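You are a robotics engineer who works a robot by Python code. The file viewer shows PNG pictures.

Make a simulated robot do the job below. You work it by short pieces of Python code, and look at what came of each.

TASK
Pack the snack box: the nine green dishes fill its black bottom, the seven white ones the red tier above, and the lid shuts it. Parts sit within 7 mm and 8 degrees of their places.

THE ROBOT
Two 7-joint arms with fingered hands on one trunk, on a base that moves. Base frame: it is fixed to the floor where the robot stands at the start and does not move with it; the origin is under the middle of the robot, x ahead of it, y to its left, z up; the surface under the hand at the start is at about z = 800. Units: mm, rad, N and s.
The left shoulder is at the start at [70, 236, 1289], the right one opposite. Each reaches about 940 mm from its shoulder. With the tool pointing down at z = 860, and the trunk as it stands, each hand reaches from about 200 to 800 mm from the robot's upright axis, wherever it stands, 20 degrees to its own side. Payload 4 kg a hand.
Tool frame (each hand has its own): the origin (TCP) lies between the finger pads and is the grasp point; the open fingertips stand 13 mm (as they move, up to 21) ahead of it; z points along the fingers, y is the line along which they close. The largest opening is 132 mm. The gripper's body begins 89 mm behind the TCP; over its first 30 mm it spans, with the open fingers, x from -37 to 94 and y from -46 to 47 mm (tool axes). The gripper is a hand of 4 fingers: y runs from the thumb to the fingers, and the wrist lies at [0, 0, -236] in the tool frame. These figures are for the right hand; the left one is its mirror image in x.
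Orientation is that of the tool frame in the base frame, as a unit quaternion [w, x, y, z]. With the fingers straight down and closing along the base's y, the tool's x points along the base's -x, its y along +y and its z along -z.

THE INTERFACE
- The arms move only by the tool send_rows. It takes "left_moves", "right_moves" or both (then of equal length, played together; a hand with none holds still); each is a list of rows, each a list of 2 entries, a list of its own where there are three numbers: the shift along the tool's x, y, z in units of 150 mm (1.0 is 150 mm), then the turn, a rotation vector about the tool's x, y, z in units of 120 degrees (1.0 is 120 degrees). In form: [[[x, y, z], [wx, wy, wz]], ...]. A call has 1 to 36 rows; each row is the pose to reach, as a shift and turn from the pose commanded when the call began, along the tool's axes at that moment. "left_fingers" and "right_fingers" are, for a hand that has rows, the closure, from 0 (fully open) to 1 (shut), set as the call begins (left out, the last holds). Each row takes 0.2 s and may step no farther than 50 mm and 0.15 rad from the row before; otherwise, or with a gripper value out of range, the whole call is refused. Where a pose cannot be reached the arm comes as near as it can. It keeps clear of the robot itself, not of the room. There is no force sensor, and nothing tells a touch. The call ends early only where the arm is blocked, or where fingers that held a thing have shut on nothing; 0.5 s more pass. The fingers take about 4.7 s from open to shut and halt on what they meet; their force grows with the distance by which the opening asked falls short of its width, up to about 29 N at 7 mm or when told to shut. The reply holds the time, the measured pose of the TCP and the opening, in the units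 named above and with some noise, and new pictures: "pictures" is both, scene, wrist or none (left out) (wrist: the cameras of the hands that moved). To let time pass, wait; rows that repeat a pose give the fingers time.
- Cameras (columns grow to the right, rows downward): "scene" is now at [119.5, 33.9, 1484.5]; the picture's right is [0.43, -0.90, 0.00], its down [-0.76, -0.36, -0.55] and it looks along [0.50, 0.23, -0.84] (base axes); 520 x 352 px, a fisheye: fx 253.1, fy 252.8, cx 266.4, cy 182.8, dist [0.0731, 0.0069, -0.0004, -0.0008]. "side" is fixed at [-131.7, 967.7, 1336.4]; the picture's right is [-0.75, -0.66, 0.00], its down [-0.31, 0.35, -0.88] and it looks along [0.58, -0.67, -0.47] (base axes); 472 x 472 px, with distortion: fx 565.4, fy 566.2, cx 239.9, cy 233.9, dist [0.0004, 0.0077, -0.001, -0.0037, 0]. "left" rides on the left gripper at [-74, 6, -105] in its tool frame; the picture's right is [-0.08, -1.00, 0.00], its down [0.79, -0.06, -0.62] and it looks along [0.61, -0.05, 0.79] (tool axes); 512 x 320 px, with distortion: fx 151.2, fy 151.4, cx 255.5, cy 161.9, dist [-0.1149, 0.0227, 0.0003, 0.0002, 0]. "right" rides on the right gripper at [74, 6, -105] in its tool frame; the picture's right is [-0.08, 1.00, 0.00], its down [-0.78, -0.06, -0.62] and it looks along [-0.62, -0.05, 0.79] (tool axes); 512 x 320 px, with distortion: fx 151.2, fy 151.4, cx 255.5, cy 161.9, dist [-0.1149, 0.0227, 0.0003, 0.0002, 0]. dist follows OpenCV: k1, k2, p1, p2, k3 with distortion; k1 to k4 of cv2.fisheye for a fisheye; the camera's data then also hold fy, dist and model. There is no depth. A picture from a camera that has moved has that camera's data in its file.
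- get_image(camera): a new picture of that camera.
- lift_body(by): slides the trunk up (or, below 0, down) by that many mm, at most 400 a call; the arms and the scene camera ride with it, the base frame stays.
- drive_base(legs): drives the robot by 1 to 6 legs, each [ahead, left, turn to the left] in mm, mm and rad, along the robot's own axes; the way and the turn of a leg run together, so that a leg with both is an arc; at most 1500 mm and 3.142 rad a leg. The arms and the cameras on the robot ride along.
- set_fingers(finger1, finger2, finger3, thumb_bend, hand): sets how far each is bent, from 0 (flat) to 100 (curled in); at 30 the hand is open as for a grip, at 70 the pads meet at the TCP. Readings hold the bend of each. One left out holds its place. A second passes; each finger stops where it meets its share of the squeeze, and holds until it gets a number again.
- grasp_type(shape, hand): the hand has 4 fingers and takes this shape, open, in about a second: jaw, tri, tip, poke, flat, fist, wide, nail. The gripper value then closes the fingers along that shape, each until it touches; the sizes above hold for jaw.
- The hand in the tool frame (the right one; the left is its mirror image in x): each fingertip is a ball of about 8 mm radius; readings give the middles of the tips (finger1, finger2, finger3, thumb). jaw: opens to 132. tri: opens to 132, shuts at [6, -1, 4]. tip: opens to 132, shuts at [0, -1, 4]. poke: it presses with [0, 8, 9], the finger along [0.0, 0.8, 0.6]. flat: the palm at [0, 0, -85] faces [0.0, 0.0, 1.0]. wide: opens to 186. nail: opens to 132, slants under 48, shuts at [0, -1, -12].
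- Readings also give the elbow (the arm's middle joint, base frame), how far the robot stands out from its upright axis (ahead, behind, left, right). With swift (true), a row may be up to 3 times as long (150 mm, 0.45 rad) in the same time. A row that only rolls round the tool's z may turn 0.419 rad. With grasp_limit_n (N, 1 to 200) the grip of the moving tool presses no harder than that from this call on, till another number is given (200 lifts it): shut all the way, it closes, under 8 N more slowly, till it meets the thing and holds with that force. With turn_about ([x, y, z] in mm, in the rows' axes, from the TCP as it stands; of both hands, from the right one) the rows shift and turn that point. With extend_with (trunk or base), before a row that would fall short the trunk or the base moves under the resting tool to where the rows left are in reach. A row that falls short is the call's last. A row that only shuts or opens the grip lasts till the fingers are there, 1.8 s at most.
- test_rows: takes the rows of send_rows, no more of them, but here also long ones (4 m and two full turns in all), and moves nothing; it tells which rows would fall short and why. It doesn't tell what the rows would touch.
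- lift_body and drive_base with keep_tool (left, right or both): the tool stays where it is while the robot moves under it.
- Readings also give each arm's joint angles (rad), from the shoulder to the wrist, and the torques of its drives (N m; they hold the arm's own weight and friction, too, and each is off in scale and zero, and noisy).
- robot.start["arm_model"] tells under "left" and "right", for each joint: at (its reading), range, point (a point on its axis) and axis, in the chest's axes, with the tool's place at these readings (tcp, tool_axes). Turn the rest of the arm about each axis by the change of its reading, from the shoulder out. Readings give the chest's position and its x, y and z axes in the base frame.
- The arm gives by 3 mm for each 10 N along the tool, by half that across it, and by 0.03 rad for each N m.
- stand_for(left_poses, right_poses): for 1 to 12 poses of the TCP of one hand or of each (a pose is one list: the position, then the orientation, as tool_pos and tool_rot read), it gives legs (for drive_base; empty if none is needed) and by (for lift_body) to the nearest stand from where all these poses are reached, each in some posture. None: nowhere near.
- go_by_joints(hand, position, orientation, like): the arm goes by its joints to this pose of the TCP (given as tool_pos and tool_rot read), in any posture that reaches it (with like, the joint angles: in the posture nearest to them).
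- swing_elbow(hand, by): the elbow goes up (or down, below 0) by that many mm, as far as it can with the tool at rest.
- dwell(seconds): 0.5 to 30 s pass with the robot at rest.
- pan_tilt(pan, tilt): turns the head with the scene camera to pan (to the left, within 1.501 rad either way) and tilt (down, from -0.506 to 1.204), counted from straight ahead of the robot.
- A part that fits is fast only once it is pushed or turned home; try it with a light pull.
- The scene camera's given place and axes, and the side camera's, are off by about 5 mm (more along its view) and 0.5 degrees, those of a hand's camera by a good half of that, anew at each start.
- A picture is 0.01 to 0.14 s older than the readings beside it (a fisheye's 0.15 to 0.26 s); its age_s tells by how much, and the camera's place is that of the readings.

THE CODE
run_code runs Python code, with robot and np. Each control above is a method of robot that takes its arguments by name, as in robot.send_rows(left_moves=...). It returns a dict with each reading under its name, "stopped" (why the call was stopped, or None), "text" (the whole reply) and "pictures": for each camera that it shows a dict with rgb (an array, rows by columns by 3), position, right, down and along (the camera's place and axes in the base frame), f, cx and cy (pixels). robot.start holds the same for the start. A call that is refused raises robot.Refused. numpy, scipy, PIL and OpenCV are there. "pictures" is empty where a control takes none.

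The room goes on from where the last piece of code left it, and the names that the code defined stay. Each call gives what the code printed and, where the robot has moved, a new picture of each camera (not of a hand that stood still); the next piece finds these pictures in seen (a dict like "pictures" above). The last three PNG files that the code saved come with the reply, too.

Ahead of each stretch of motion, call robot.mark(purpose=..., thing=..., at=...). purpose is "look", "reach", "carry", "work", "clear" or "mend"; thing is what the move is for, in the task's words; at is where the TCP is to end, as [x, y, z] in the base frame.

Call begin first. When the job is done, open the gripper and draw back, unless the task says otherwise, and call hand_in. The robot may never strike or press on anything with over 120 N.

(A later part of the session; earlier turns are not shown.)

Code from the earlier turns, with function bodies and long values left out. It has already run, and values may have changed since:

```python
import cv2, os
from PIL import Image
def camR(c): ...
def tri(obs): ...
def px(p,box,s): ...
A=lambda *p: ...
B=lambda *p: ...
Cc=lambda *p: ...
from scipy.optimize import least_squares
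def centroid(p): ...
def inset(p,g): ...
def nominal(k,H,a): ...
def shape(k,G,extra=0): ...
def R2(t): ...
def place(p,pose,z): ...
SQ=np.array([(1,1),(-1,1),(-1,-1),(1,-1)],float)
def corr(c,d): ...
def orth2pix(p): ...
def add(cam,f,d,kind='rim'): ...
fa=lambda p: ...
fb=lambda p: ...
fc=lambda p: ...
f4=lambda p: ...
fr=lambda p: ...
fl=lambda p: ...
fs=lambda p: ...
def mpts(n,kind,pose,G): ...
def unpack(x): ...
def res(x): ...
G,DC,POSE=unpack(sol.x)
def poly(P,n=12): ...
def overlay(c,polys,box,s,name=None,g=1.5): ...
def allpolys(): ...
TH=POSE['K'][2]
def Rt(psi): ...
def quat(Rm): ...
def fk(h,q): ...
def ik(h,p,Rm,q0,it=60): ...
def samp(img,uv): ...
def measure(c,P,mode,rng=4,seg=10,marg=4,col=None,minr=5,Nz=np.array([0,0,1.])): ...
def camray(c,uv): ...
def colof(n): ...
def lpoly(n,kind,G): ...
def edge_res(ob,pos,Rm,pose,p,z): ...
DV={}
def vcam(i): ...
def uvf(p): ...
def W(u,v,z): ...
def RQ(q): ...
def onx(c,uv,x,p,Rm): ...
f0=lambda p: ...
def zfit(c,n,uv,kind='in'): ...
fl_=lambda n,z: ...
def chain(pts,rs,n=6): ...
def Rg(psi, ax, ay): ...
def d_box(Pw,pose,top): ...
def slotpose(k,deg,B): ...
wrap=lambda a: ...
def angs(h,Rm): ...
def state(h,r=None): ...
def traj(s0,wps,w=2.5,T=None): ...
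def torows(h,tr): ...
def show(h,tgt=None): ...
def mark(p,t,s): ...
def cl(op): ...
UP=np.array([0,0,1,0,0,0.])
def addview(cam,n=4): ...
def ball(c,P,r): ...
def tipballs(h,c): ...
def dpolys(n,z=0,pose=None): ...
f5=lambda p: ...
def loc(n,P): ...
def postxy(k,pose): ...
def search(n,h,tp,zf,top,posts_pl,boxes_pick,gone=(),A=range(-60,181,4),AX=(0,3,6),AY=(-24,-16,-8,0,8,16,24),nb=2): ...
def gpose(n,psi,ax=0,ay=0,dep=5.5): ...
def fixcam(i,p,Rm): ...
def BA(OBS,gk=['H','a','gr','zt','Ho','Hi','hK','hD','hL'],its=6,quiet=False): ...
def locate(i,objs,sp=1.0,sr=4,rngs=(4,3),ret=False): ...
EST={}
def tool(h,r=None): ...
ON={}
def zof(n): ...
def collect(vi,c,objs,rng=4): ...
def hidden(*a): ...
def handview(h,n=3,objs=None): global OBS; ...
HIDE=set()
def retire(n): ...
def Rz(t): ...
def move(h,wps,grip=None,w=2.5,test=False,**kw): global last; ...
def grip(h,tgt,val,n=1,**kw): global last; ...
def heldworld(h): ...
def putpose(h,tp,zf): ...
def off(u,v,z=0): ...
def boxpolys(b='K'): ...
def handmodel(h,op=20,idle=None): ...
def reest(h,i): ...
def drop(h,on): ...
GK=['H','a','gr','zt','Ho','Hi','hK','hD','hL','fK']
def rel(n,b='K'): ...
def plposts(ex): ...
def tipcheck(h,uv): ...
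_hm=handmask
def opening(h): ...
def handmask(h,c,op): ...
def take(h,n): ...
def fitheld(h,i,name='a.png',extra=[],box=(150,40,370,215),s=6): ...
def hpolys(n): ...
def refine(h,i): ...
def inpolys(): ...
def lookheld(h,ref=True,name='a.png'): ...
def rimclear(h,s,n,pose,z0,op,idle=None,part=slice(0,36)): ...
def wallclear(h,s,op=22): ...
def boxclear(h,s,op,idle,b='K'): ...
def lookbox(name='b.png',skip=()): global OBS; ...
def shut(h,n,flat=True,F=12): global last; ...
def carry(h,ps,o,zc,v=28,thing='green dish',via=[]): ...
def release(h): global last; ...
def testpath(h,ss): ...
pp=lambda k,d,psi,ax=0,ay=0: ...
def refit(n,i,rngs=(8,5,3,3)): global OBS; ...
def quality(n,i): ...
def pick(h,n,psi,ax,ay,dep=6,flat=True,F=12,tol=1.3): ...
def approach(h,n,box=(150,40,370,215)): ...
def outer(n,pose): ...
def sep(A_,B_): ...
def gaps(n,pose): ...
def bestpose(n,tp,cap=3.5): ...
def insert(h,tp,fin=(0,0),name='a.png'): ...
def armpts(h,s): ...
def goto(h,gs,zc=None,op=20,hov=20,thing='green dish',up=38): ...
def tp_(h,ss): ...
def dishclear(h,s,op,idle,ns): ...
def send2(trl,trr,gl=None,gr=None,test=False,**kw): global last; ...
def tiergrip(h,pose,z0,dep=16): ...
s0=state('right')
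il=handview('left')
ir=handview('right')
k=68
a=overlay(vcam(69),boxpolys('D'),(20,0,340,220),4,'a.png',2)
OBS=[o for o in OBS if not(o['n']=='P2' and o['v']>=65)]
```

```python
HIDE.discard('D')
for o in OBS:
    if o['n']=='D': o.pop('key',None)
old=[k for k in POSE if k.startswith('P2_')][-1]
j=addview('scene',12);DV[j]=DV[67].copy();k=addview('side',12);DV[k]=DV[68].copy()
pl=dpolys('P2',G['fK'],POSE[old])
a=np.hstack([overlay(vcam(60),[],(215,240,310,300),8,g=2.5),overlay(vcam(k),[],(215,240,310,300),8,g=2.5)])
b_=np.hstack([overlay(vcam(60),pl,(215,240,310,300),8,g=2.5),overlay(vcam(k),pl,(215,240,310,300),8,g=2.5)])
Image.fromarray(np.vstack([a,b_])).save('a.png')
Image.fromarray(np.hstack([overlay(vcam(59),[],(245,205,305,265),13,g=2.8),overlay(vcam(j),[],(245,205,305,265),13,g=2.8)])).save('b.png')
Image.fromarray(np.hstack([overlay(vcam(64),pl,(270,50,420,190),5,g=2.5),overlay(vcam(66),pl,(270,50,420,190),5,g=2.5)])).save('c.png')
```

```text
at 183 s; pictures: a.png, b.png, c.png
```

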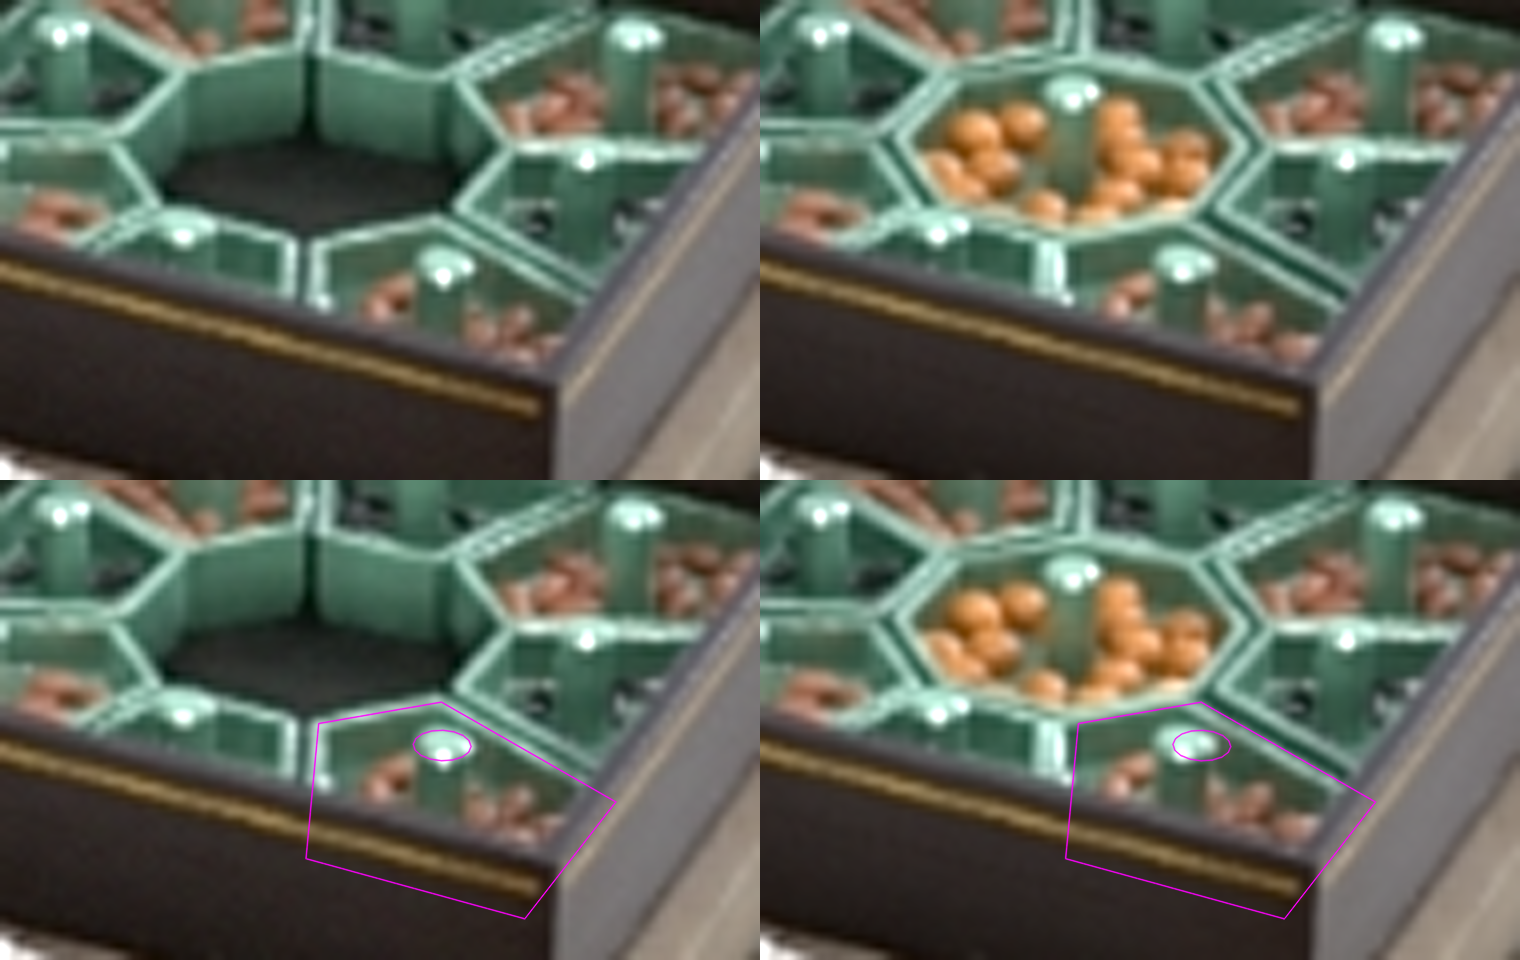

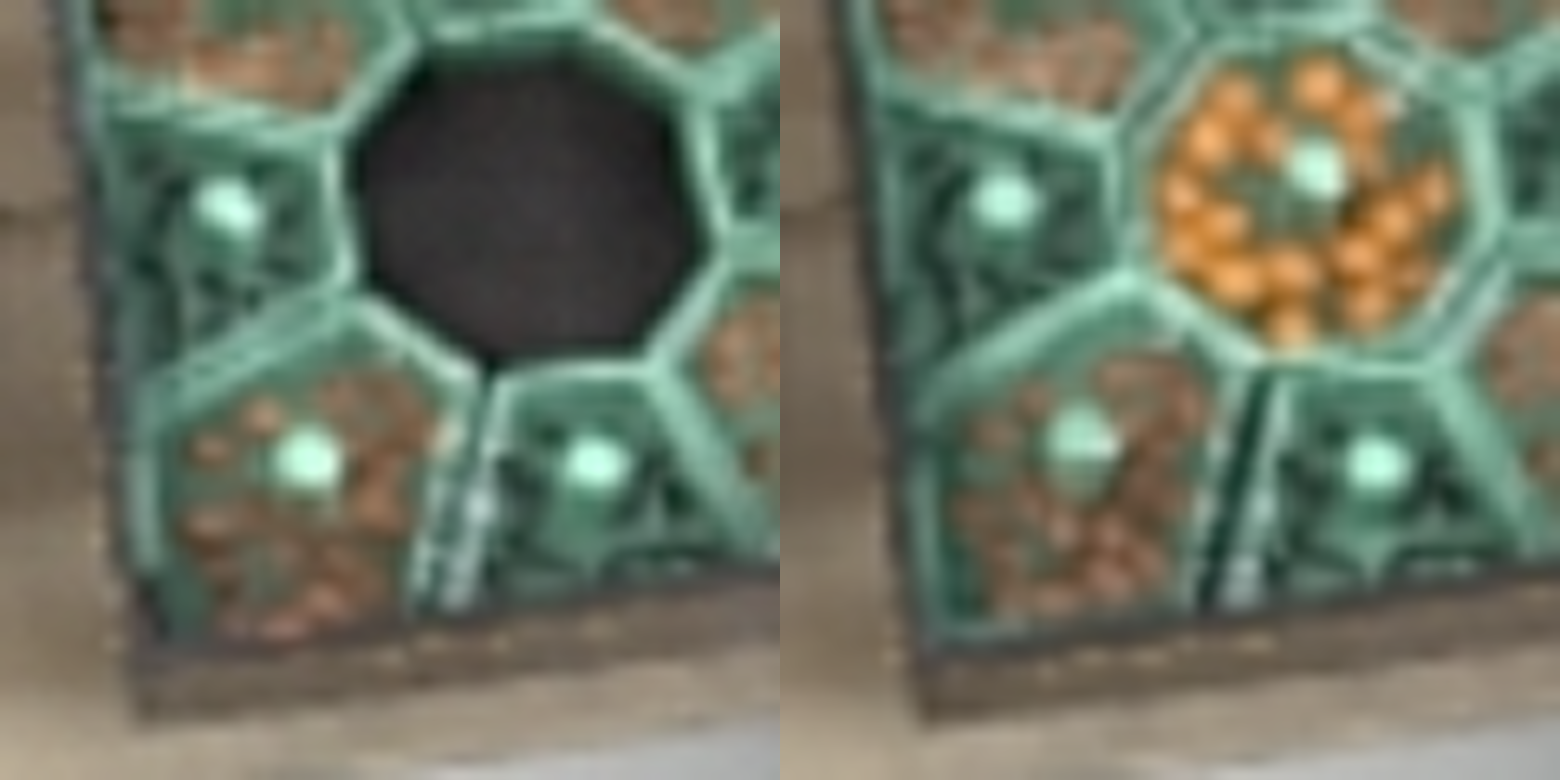

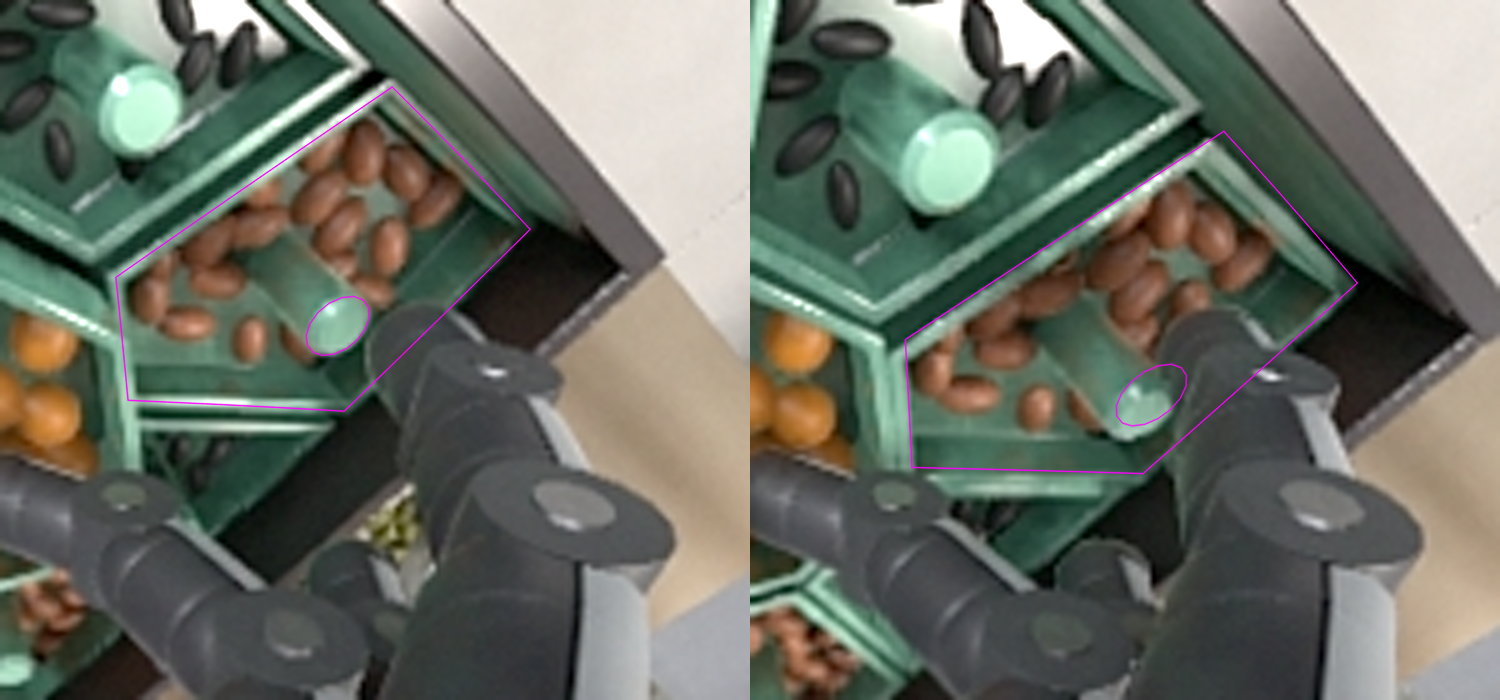

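```python
P_,e=tri([(vcam(k),px((1184-760,263),(215,240),8)),(vcam(j),px((1081-780,442),(245,205),13))]);print(((P_[:2]-POSE['K'][:2])@R2(POSE['K'][2])).round(1),round(P_[2]-G['zt'],1),e)
P0_,e=tri([(vcam(60),px((444,266),(215,240),8)),(vcam(59),px((308,460),(245,205),13))]);print(((P0_[:2]-POSE['K'][:2])@R2(POSE['K'][2])).round(1),round(P0_[2]-G['zt'],1),e)
HIDE|={'P2','T4'};OBS=[o for o in OBS if not(o['n']=='P2' and 'key' not in o)]
gl=tiergrip('left',POSE['D'],G['zt']);gr=tiergrip('right',POSE['D'],G['zt']);mark('reach','red tier',gr)
last=robot.grasp_type(shape='jaw',hand='right');last=robot.grasp_type(shape='jaw',hand='left');EST.clear()
el=tiergrip('left',POSE['K'],G['zt']+45);er=tiergrip('right',POSE['K'],G['zt']+45)
send2(np.array([gl+UP*30,gl,gl+UP*62,.5*(gl+el)+UP*40,el+UP*17,el]),np.array([gr+UP*30,gr,gr+UP*62,.5*(gr+er)+UP*40,er+UP*17,er]),test=True)
trl=traj(state('left'),[(gl+UP*32,1)],T=[16]);trr=traj(state('right'),[(gr+UP*32,1)],T=[16])
send2(trl,trr,gl=cl(26),gr=cl(26))
```

```text
[-51.5  56.3] 42.2 [array([0.2, 0.1]), array([-0. , -0.1])]
[-55.2  55.2] 42.0 [array([0., 0.]), array([-0., -0.])]
6 every row is in reach
left fingertips at the last pose, as now bent (base frame): [[398.0, 306.0, 884.0], [420.0, 315.0, 883.0], [443.0, 318.0, 884.0], [381.0, 456.0, 884.0]]
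right fingertips at the last pose, as now bent (base frame): [[393.0, 264.0, 885.0], [416.0, 270.0, 885.0], [437.0, 277.0, 885.0], [455.0, 125.0, 887.0]]
left uv [186.8 395.3] z 870.2 ang [ 1.794e+02  1.000e-01 -1.000e-01] err [-0.1  0.  -0.4 -0.2  0.1 -0.1] w 26.7 stop None
   tips [[-23.5, 20.6, 4.3], [0.5, 21.3, 4.9], [23.5, 21.0, 5.3], [0.2, -23.0, 2.9]] q [1.765, 0.71, -2.204, 1.595, -1.058, 0.131, 0.864] chest z 1288.6
right uv [169.7 209.2] z 870.5 ang [-0.4 -0.4  0.1] err [-0.1  0.1 -0.1 -0.1 -0.4  0.1] w 26.6 stop None
   tips [[24.0, 20.9, 4.6], [-0.6, 20.9, 4.8], [-22.5, 20.3, 5.0], [-0.3, -22.2, 3.2]] q [1.562, -0.223, -1.941, 1.037, -1.248, 0.171, 1.297] chest z 1288.6
at 189 s; pictures: scene, right, left, side
```

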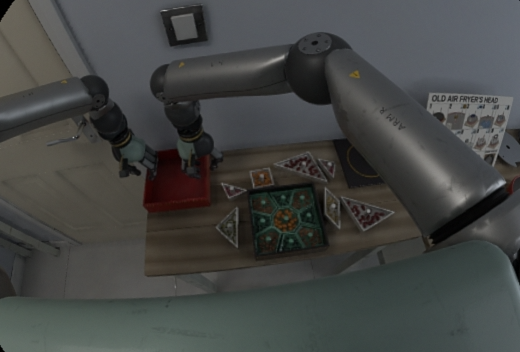

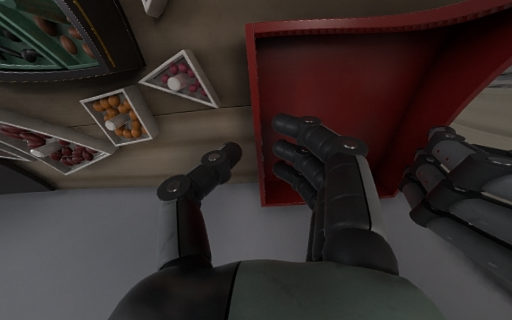

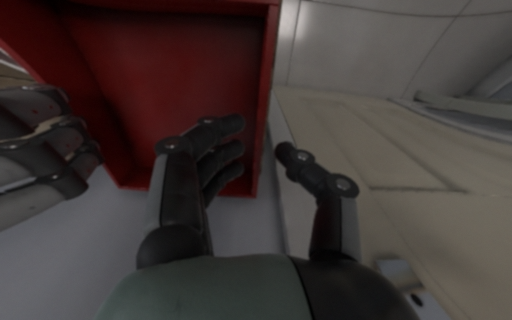

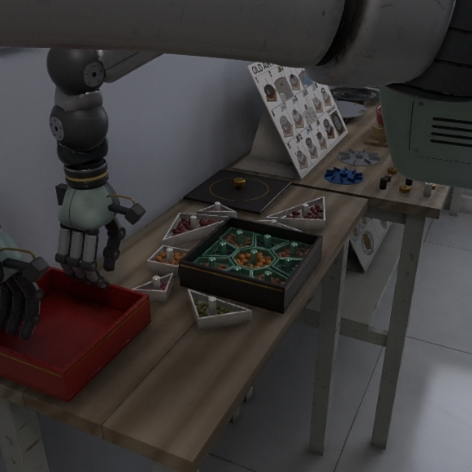

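```python
def handmask(h,c,op): return _hm(h,c,max(opening(h),5))
def both():
    il=handview('left');ir=handview('right');BA(OBS,gk=GK,its=3,quiet=True);reest('left',il);reest('right',ir);return il,ir
def show2(il,ir,pl,name='a.png'):
    Image.fromarray(np.vstack([overlay(vcam(il),pl,(0,0,450,225),3,g=2.2),overlay(vcam(ir),pl,(62,0,512,225),3,g=2.2)])).save(name)
il,ir=both();print(quality('D',il),quality('D',ir),uvf(POSE['D']));assert quality('D',il)[0]>15 and quality('D',ir)[0]>15
gl=tiergrip('left',POSE['D'],G['zt']);gr=tiergrip('right',POSE['D'],G['zt'])
send2(traj(state('left'),[(gl,1)],2,T=[4]),traj(state('right'),[(gr,1)],2,T=[4]),gl=cl(16),gr=cl(16))
il,ir=both();print(((state('left')-gl)[:3]@Rg(*gl[3:])).round(1),((state('right')-gr)[:3]@Rg(*gr[3:])).round(1),quality('D',il),quality('D',ir));show2(il,ir,boxpolys('D'))
print(last['left_joint torques'],last['right_joint torques'])
```

```text
view 72 dv [ 0.9  0.7 -0.9  0.  -0.5 -0.5] sd [0.2 0.4 0.5 1.3 1.3 1.3] n 29 mad 0.71
view 73 dv [ 0.4  0.1 -0.1 -0.2 -2.5  1.5] sd [0.2 0.2 0.1 1.3 0.7 0.6] n 98 mad 0.31
(19, 30) (39, 50) [178.3673733  302.08137044]
left uv [187.7 396. ] z 838.2 ang [1.794e+02 1.000e-01 0.000e+00] err [ 0.5  1.1 -0.4 -0.2  0.1  0. ] w 16.1 stop None
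   tips [[-22.8, 15.7, 5.3], [0.6, 15.2, 4.8], [23.1, 16.0, 4.7], [-0.5, -18.4, 4.7]] q [1.691, 0.691, -2.21, 1.546, -1.009, 0.103, 0.845] chest z 1288.6
right uv [169.2 209.8] z 839.3 ang [-0.3  0.1  0.1] err [-0.8  0.6  0.7 -0.   0.1  0.1] w 15.2 stop None
   tips [[22.9, 15.3, 5.4], [-0.1, 15.4, 5.3], [-23.5, 15.9, 5.4], [0.0, -17.0, 4.7]] q [1.503, -0.241, -1.976, 0.977, -1.204, 0.152, 1.267] chest z 1288.6
view 74 dv [ 0.3 -0.6  0.3  0.3 -0.1 -0.5] sd [0.3 0.4 0.5 1.4 1.3 1.4] n 23 mad 0.75
view 75 dv [ 0.5  0.3  0.2  0.  -0.9  0.9] sd [0.2 0.2 0.2 1.3 1.  0.9] n 71 mad 0.31
[0.3 0.1 0.6] [-0.3  0.7 -0.3] (10, 23) (25, 28)
[19.39, -0.49, 7.92, -0.75, -0.01, -0.05, 0.14] [21.81, -0.39, 6.15, -0.21, 0.02, -0.09, 0.21]
at 191 s; pictures: scene, right, left, side, a.png
```

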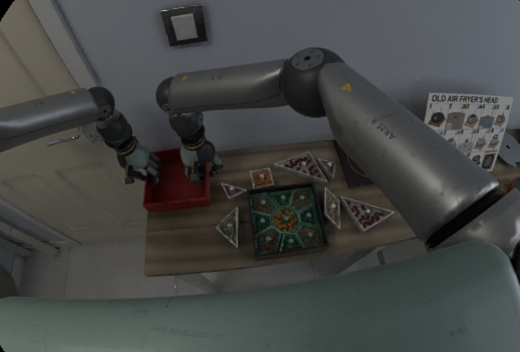

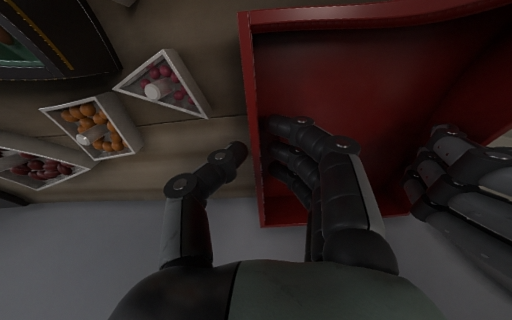

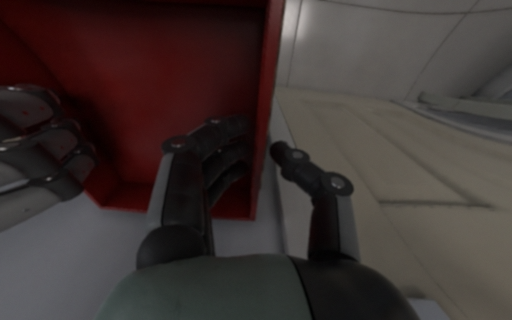

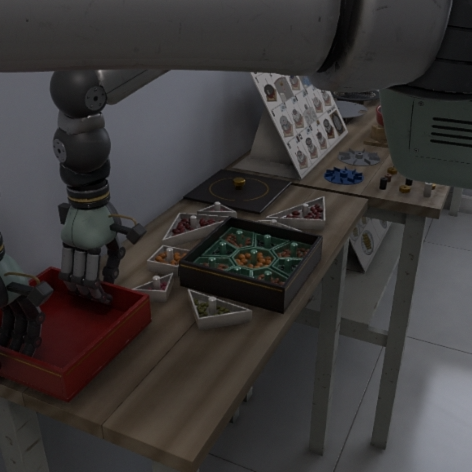

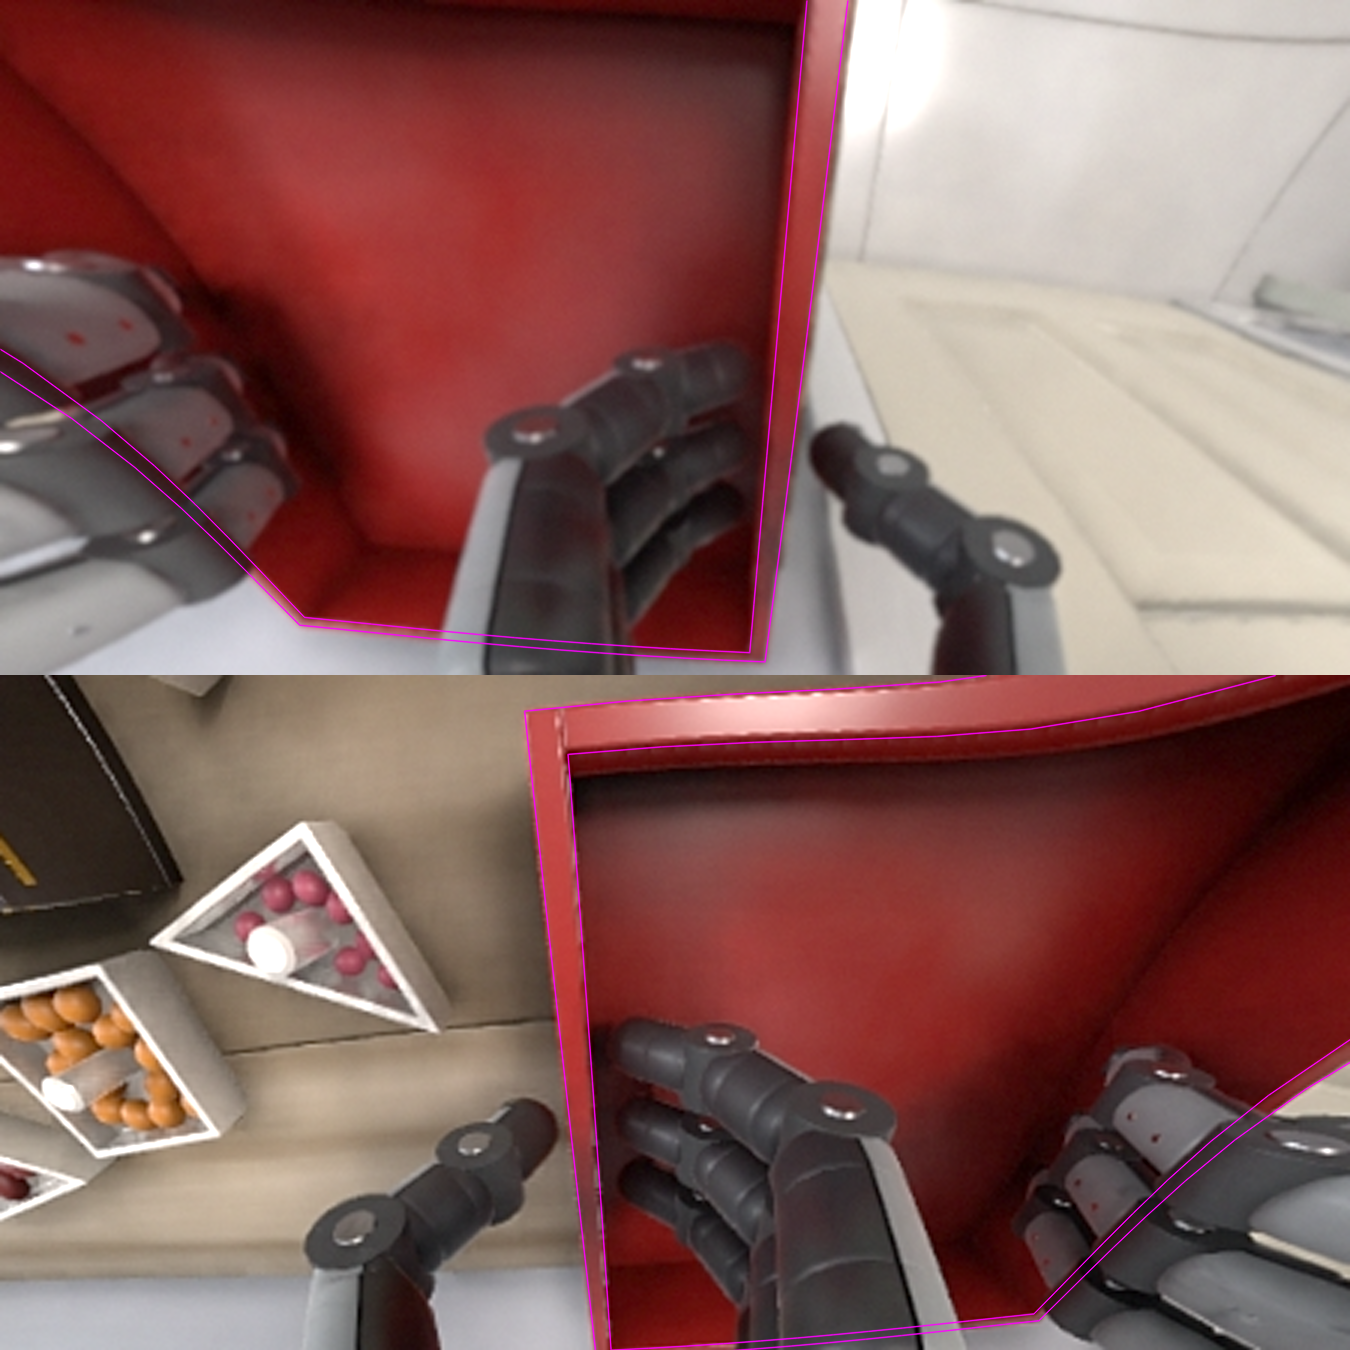

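```python
E0=dict(EST);Z=[[[0,0,0],[0,0,0]]]
last=robot.send_rows(left_moves=Z,right_moves=Z,left_fingers=1.,right_fingers=1.,grasp_limit_n=18);show('left');show('right')
retire('D');HIDE.add('D');mark('carry','red tier',er)
def carry2(wps,w=2.5):
    """wps: [(du,dv,dz,dyaw),rows] rigid moves of the tier from where it is"""
    sl,sr=state('left'),state('right');c=.5*(sl+sr)[:2];out=[]
    for s in(sl,sr):
        ws=[(np.r_[c+R2(np.radians(d[3]))@(s[:2]-c)+R2(TH)@np.array(d[:2]),s[2]+d[2],s[3]+d[3],s[4:]],1) for d,_ in wps];out.append(traj(s,ws,w,T=[t for _,t in wps]))
    send2(*out)
carry2([((-3,0,24,0),3)],2);print(last['left_joint torques'],last['right_joint torques'])
def fittier(ids,x0,n='D'):
    x=np.array(x0,float)
    def pose(x): return x[:3],cv2.Rodrigues(np.r_[R2(TH)@np.radians(x[4:6]),0])[0]@Rz(TH+np.radians(x[3]))
    for rg in(4,3,2):
        Pw,Rw=pose(x);obs=[]
        for i in ids:
            c=vcam(i)
            if 'hmask' in c: c['mask']=c['hmask']
            for hw,mode in((90.05,1),(96.15,0))[n=='L':]:
                P=Pw+np.c_[SQ*hw,np.zeros(4)]@Rw.T;ms=measure(c,P,mode,rg,seg=12,col='red' if n=='D' else None,minr=1.5)
                ms=[m for m in ms if m[2]<2.9 and(mode or (c['position']-P[m[0]])@np.cross(P[(m[0]+1)%4]-P[m[0]],[0,0,1])<0)]
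                if ms: obs.append((c,SQ*hw,dict(e=np.array([m[0] for m in ms]),d=camray(c,[m[1] for m in ms]),mpp=np.array([m[2] for m in ms]))))
        def f(x):
            Pw,Rw=pose(x);r=np.concatenate([edge_res(o,(c['position']-Pw)@Rw,camR(c)@Rw,np.zeros(3),pl,0)/np.hypot(.25*o['mpp'],.3) for c,pl,o in obs])
            return np.r_[np.sign(r)*1.5*np.sqrt(np.log1p((r/1.5)**2))*.7,(x-x0)/[3,3,2,1,1,1]]
        so=least_squares(f,x);x=so.x
    sd=np.sqrt(np.diag(np.linalg.inv(so.jac.T@so.jac)));Pw,Rw=pose(x);B=POSE['K' if n=='D' else 'D']
    print(n,'rel',((x[:2]-B[:2])@R2(B[2])).round(1),'top',round(x[2]-G['zt'],1),'yaw',round(x[3]-np.degrees(B[2]-TH),2),'tilt about u,v',x[4:].round(2),'sd',sd.round(2),'n',len(so.fun),np.median(abs(so.fun)).round(2))
    return x,[Pw+np.c_[SQ*hw,np.zeros(4)]@Rw.T for hw in(90,96.15)[n=='L':]]
def farviews(objs):
    j=addview('scene',4);locate(j,objs,1.2,2);k=addview('side',4);DV[k]=DV[68].copy();return j,k
ir=handview('right',objs=['S1','Q','B1']);j,k=farviews(['B1','B2','R','S2','Q','M','S1','L','K'])
xD,pl=fittier([ir,j,k],np.r_[POSE['D'][:2]+off(-3,0)[:2],G['zt']+G['hD']+24,np.degrees(POSE['D'][2]-TH),0,0])
overlay(vcam(k),pl,(0,230,200,420),6,'b.png',2.2);overlay(vcam(ir),pl,(62,0,512,240),3,'a.png',2.2)
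```

```text
left uv [187.2 395.1] z 838.0 ang [1.794e+02 1.000e-01 0.000e+00] err None w 3.6 stop None
   tips [[-22.7, 8.4, 5.0], [-0.3, 8.9, 5.0], [23.5, 9.3, 5.2], [-0.1, -10.1, 2.9]] q [1.691, 0.693, -2.21, 1.546, -1.007, 0.103, 0.845] chest z 1288.6
right uv [170.1 209.7] z 838.9 ang [-0.3  0.1  0.1] err None w 1.4 stop None
   tips [[23.0, 9.4, 5.3], [-0.4, 8.8, 5.1], [-23.2, 8.5, 4.9], [-0.1, -10.0, 3.9]] q [1.503, -0.236, -1.972, 0.988, -1.204, 0.148, 1.272] chest z 1288.6
left uv [185.3 395.3] z 862.9 ang [ 1.794e+02  2.000e-01 -1.000e-01] err [ 1.   0.6  0.9 -0.   0.1 -0.1] w 3.5 stop None
   tips [[-22.7, 7.9, 5.7], [-0.3, 8.9, 5.0], [23.5, 9.3, 5.2], [-0.1, -10.1, 2.9]] q [1.738, 0.717, -2.192, 1.593, -1.052, 0.112, 0.857] chest z 1289.1
right uv [164.9 210.2] z 863.5 ang [-0.4  0.  -0. ] err [-2.3 -0.1  0.6 -0.1 -0.1 -0.1] w 1.4 stop None
   tips [[23.0, 9.4, 5.3], [-0.4, 8.8, 5.1], [-23.2, 8.5, 4.9], [-0.1, -10.0, 3.9]] q [1.555, -0.216, -1.951, 1.056, -1.227, 0.164, 1.311] chest z 1289.1
[19.84, -1.57, 8.81, -1.68, 0.16, -0.06, 0.05] [21.49, -0.1, 7.0, -1.3, 0.16, 0.23, 0.16]
view 76 dv [-0.9  0.9  0.2 -0.3  0.1 -0.9] sd [0.2 0.3 0.3 1.4 1.  1. ] n 73 mad 0.16
view 77 dv [0.2 0.4 0.5 0.1 0.5 0.6] sd [0.8 0.8 0.5 1.1 1.1 0.6] n 254 mad 0.3
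D rel [173.  304.7] top 77.8 yaw -0.55 tilt about u,v [-0.53  0.11] sd [0.18 0.11 0.15 0.1  0.1  0.1 ] n 79 0.29
at 194 s; pictures: scene, right, left, side, b.png, a.png
```

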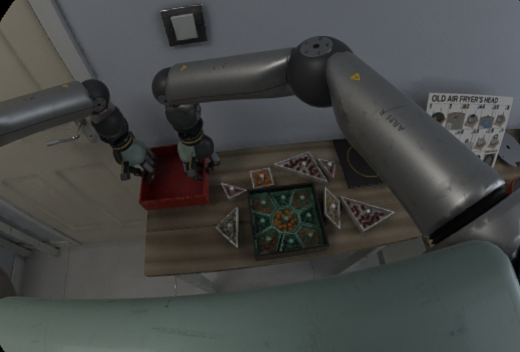

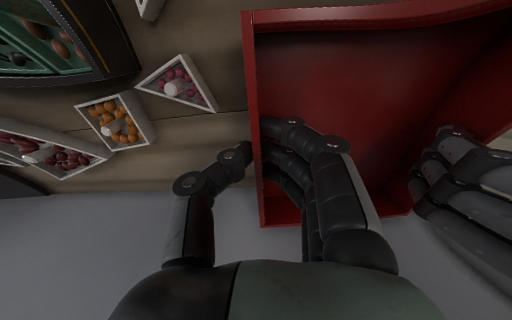

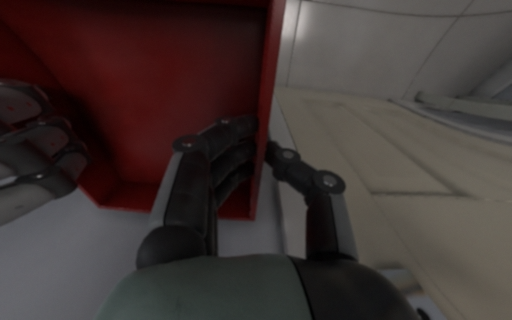

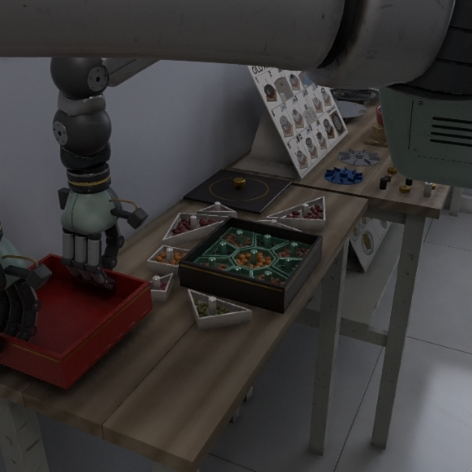

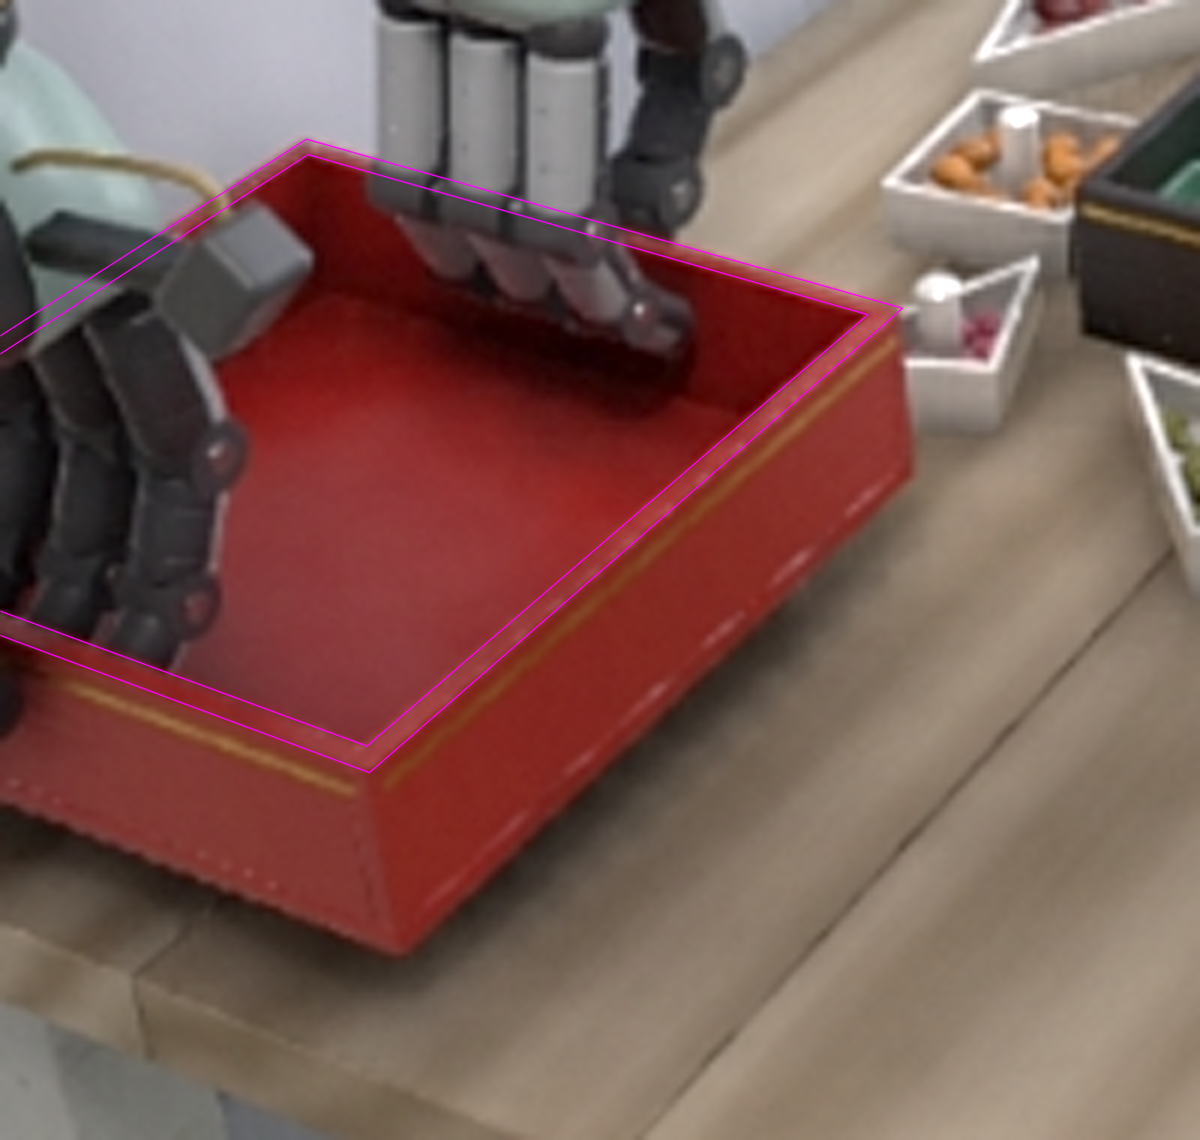

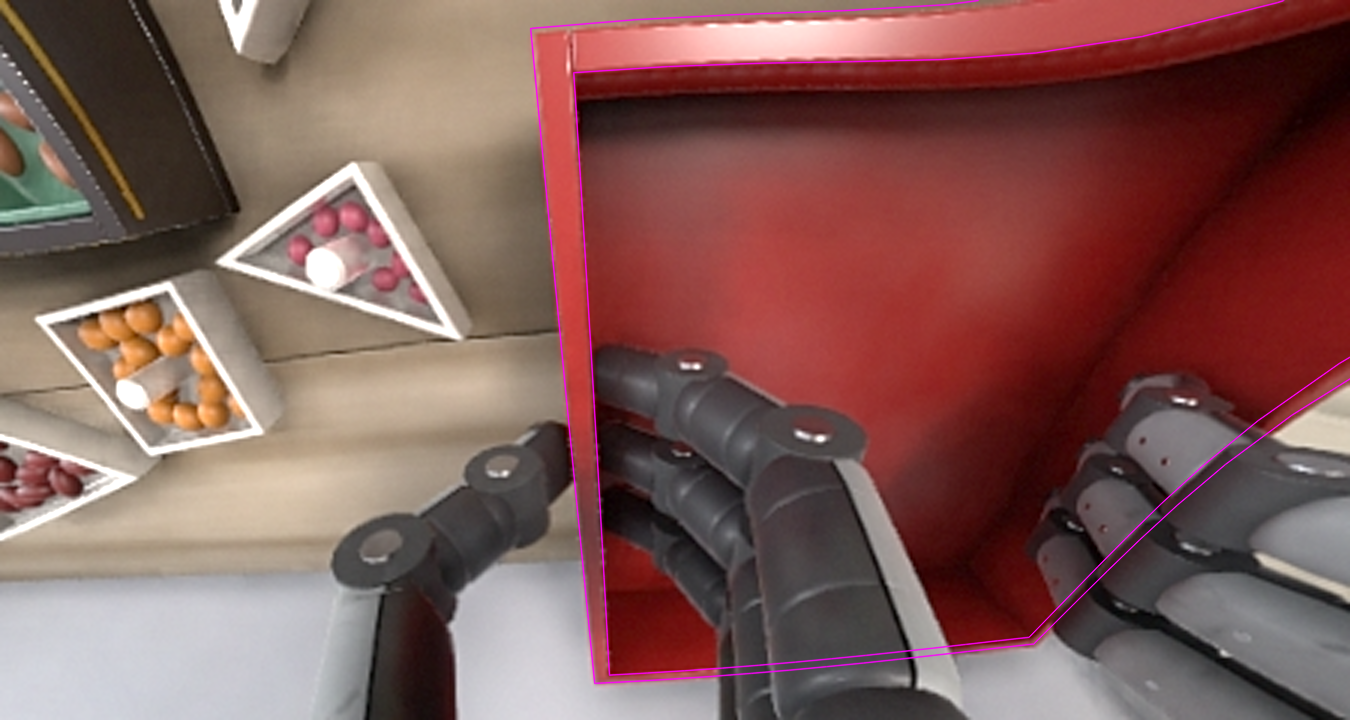

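```python
EST.clear();d=uvf(POSE['K'])-uvf(xD);dy=np.degrees(POSE['K'][2]-TH)-xD[3]
carry2([((-8,-4,26,0),2.5),((-30,-40,42,0),2.5),((d[0]*.97,d[1]*.97,42,dy),13),((d[0],d[1],32,dy),2)],2.5)
print(last['left_joint torques'],last['right_joint torques'])
HIDE|=set(n for n in ON)|{'K'}
ir=handview('right',objs=['R','B2','B1','S2','L']);il=handview('left',objs=['M','S1']);j,k=farviews(['B1','B2','R','S2','M','S1','L'])
x0=np.r_[POSE['K'][:2],xD[2]+32,np.degrees(POSE['K'][2]-TH),-.3,0]
for ids in([ir],[il],[k],[j]): fittier(ids,x0)
xD,pl=fittier([ir,il,j,k],x0)
overlay(vcam(k),pl+boxpolys(),(160,170,340,330),7,'b.png',2.2);show2(il,ir,pl)
```

```text
left uv [ 9.2 91.3] z 893.0 ang [180.2  -0.    0.2] err [-0.1 -0.6 -1.9  0.3 -0.3  0.3] w 3.4 stop None
   tips [[-22.7, 7.9, 5.7], [-0.3, 8.9, 5.0], [23.5, 9.3, 5.2], [-0.1, -10.1, 2.9]] q [1.669, 0.133, -1.932, 1.979, -1.211, -0.047, 1.824] chest z 1291.6
right uv [ -5.7 -95.4] z 894.8 ang [ 0.  -0.1 -0.2] err [ 3.9 -0.9 -0.7 -0.1 -0.1 -0.2] w 1.3 stop None
   tips [[23.0, 9.4, 5.3], [-0.4, 8.8, 5.1], [-23.2, 8.5, 4.9], [-0.1, -10.0, 3.9]] q [1.717, 0.766, -2.047, 2.314, -1.222, -0.168, 1.492] chest z 1291.6
[17.01, 1.31, 8.67, 0.53, -0.53, 0.08, 0.08] [15.23, -0.31, 6.23, 1.35, -0.26, -0.03, 0.17]
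view 79 dv [ 0.4 -0.2  0.5  0.9 -0.4 -0.8] sd [0.2 0.3 0.3 1.  1.  0.8] n 112 mad 0.2
view 80 dv [-0.4 -0.2  0.2  0.2 -0.3  0.1] sd [0.3 0.4 0.4 1.4 1.4 1.4] n 32 mad 0.18
view 81 dv [ 0.9  0.2  1.1 -0.3 -0.3 -0.5] sd [0.9 0.9 0.6 1.1 1.1 0.7] n 143 mad 0.31
D rel [ 1.5 -0.7] top 110.3 yaw 0.34 tilt about u,v [0.42 0.47] sd [0.31 0.18 0.79 0.12 0.15 0.59] n 38 0.26
D rel [ 1.9 -0. ] top 107.4 yaw -0.09 tilt about u,v [-0.42 -0.73] sd [0.83 0.32 0.82 0.17 0.24 0.58] n 29 0.35
D rel [1.4 0. ] top 110.0 yaw 0.44 tilt about u,v [-0.26  0.4 ] sd [1.5  2.91 1.72 0.52 0.75 0.32] n 32 0.13
D rel [1.2 0.6] top 112.7 yaw 0.57 tilt about u,v [-0.14  0.56] sd [0.54 0.3  1.4  0.25 0.79 0.88] n 45 0.38
D rel [ 1.7 -0.6] top 109.6 yaw 0.31 tilt about u,v [-0.2   0.56] sd [0.16 0.11 0.23 0.08 0.11 0.12] n 121 0.35
at 200 s; pictures: scene, right, left, side, b.png, a.png
```

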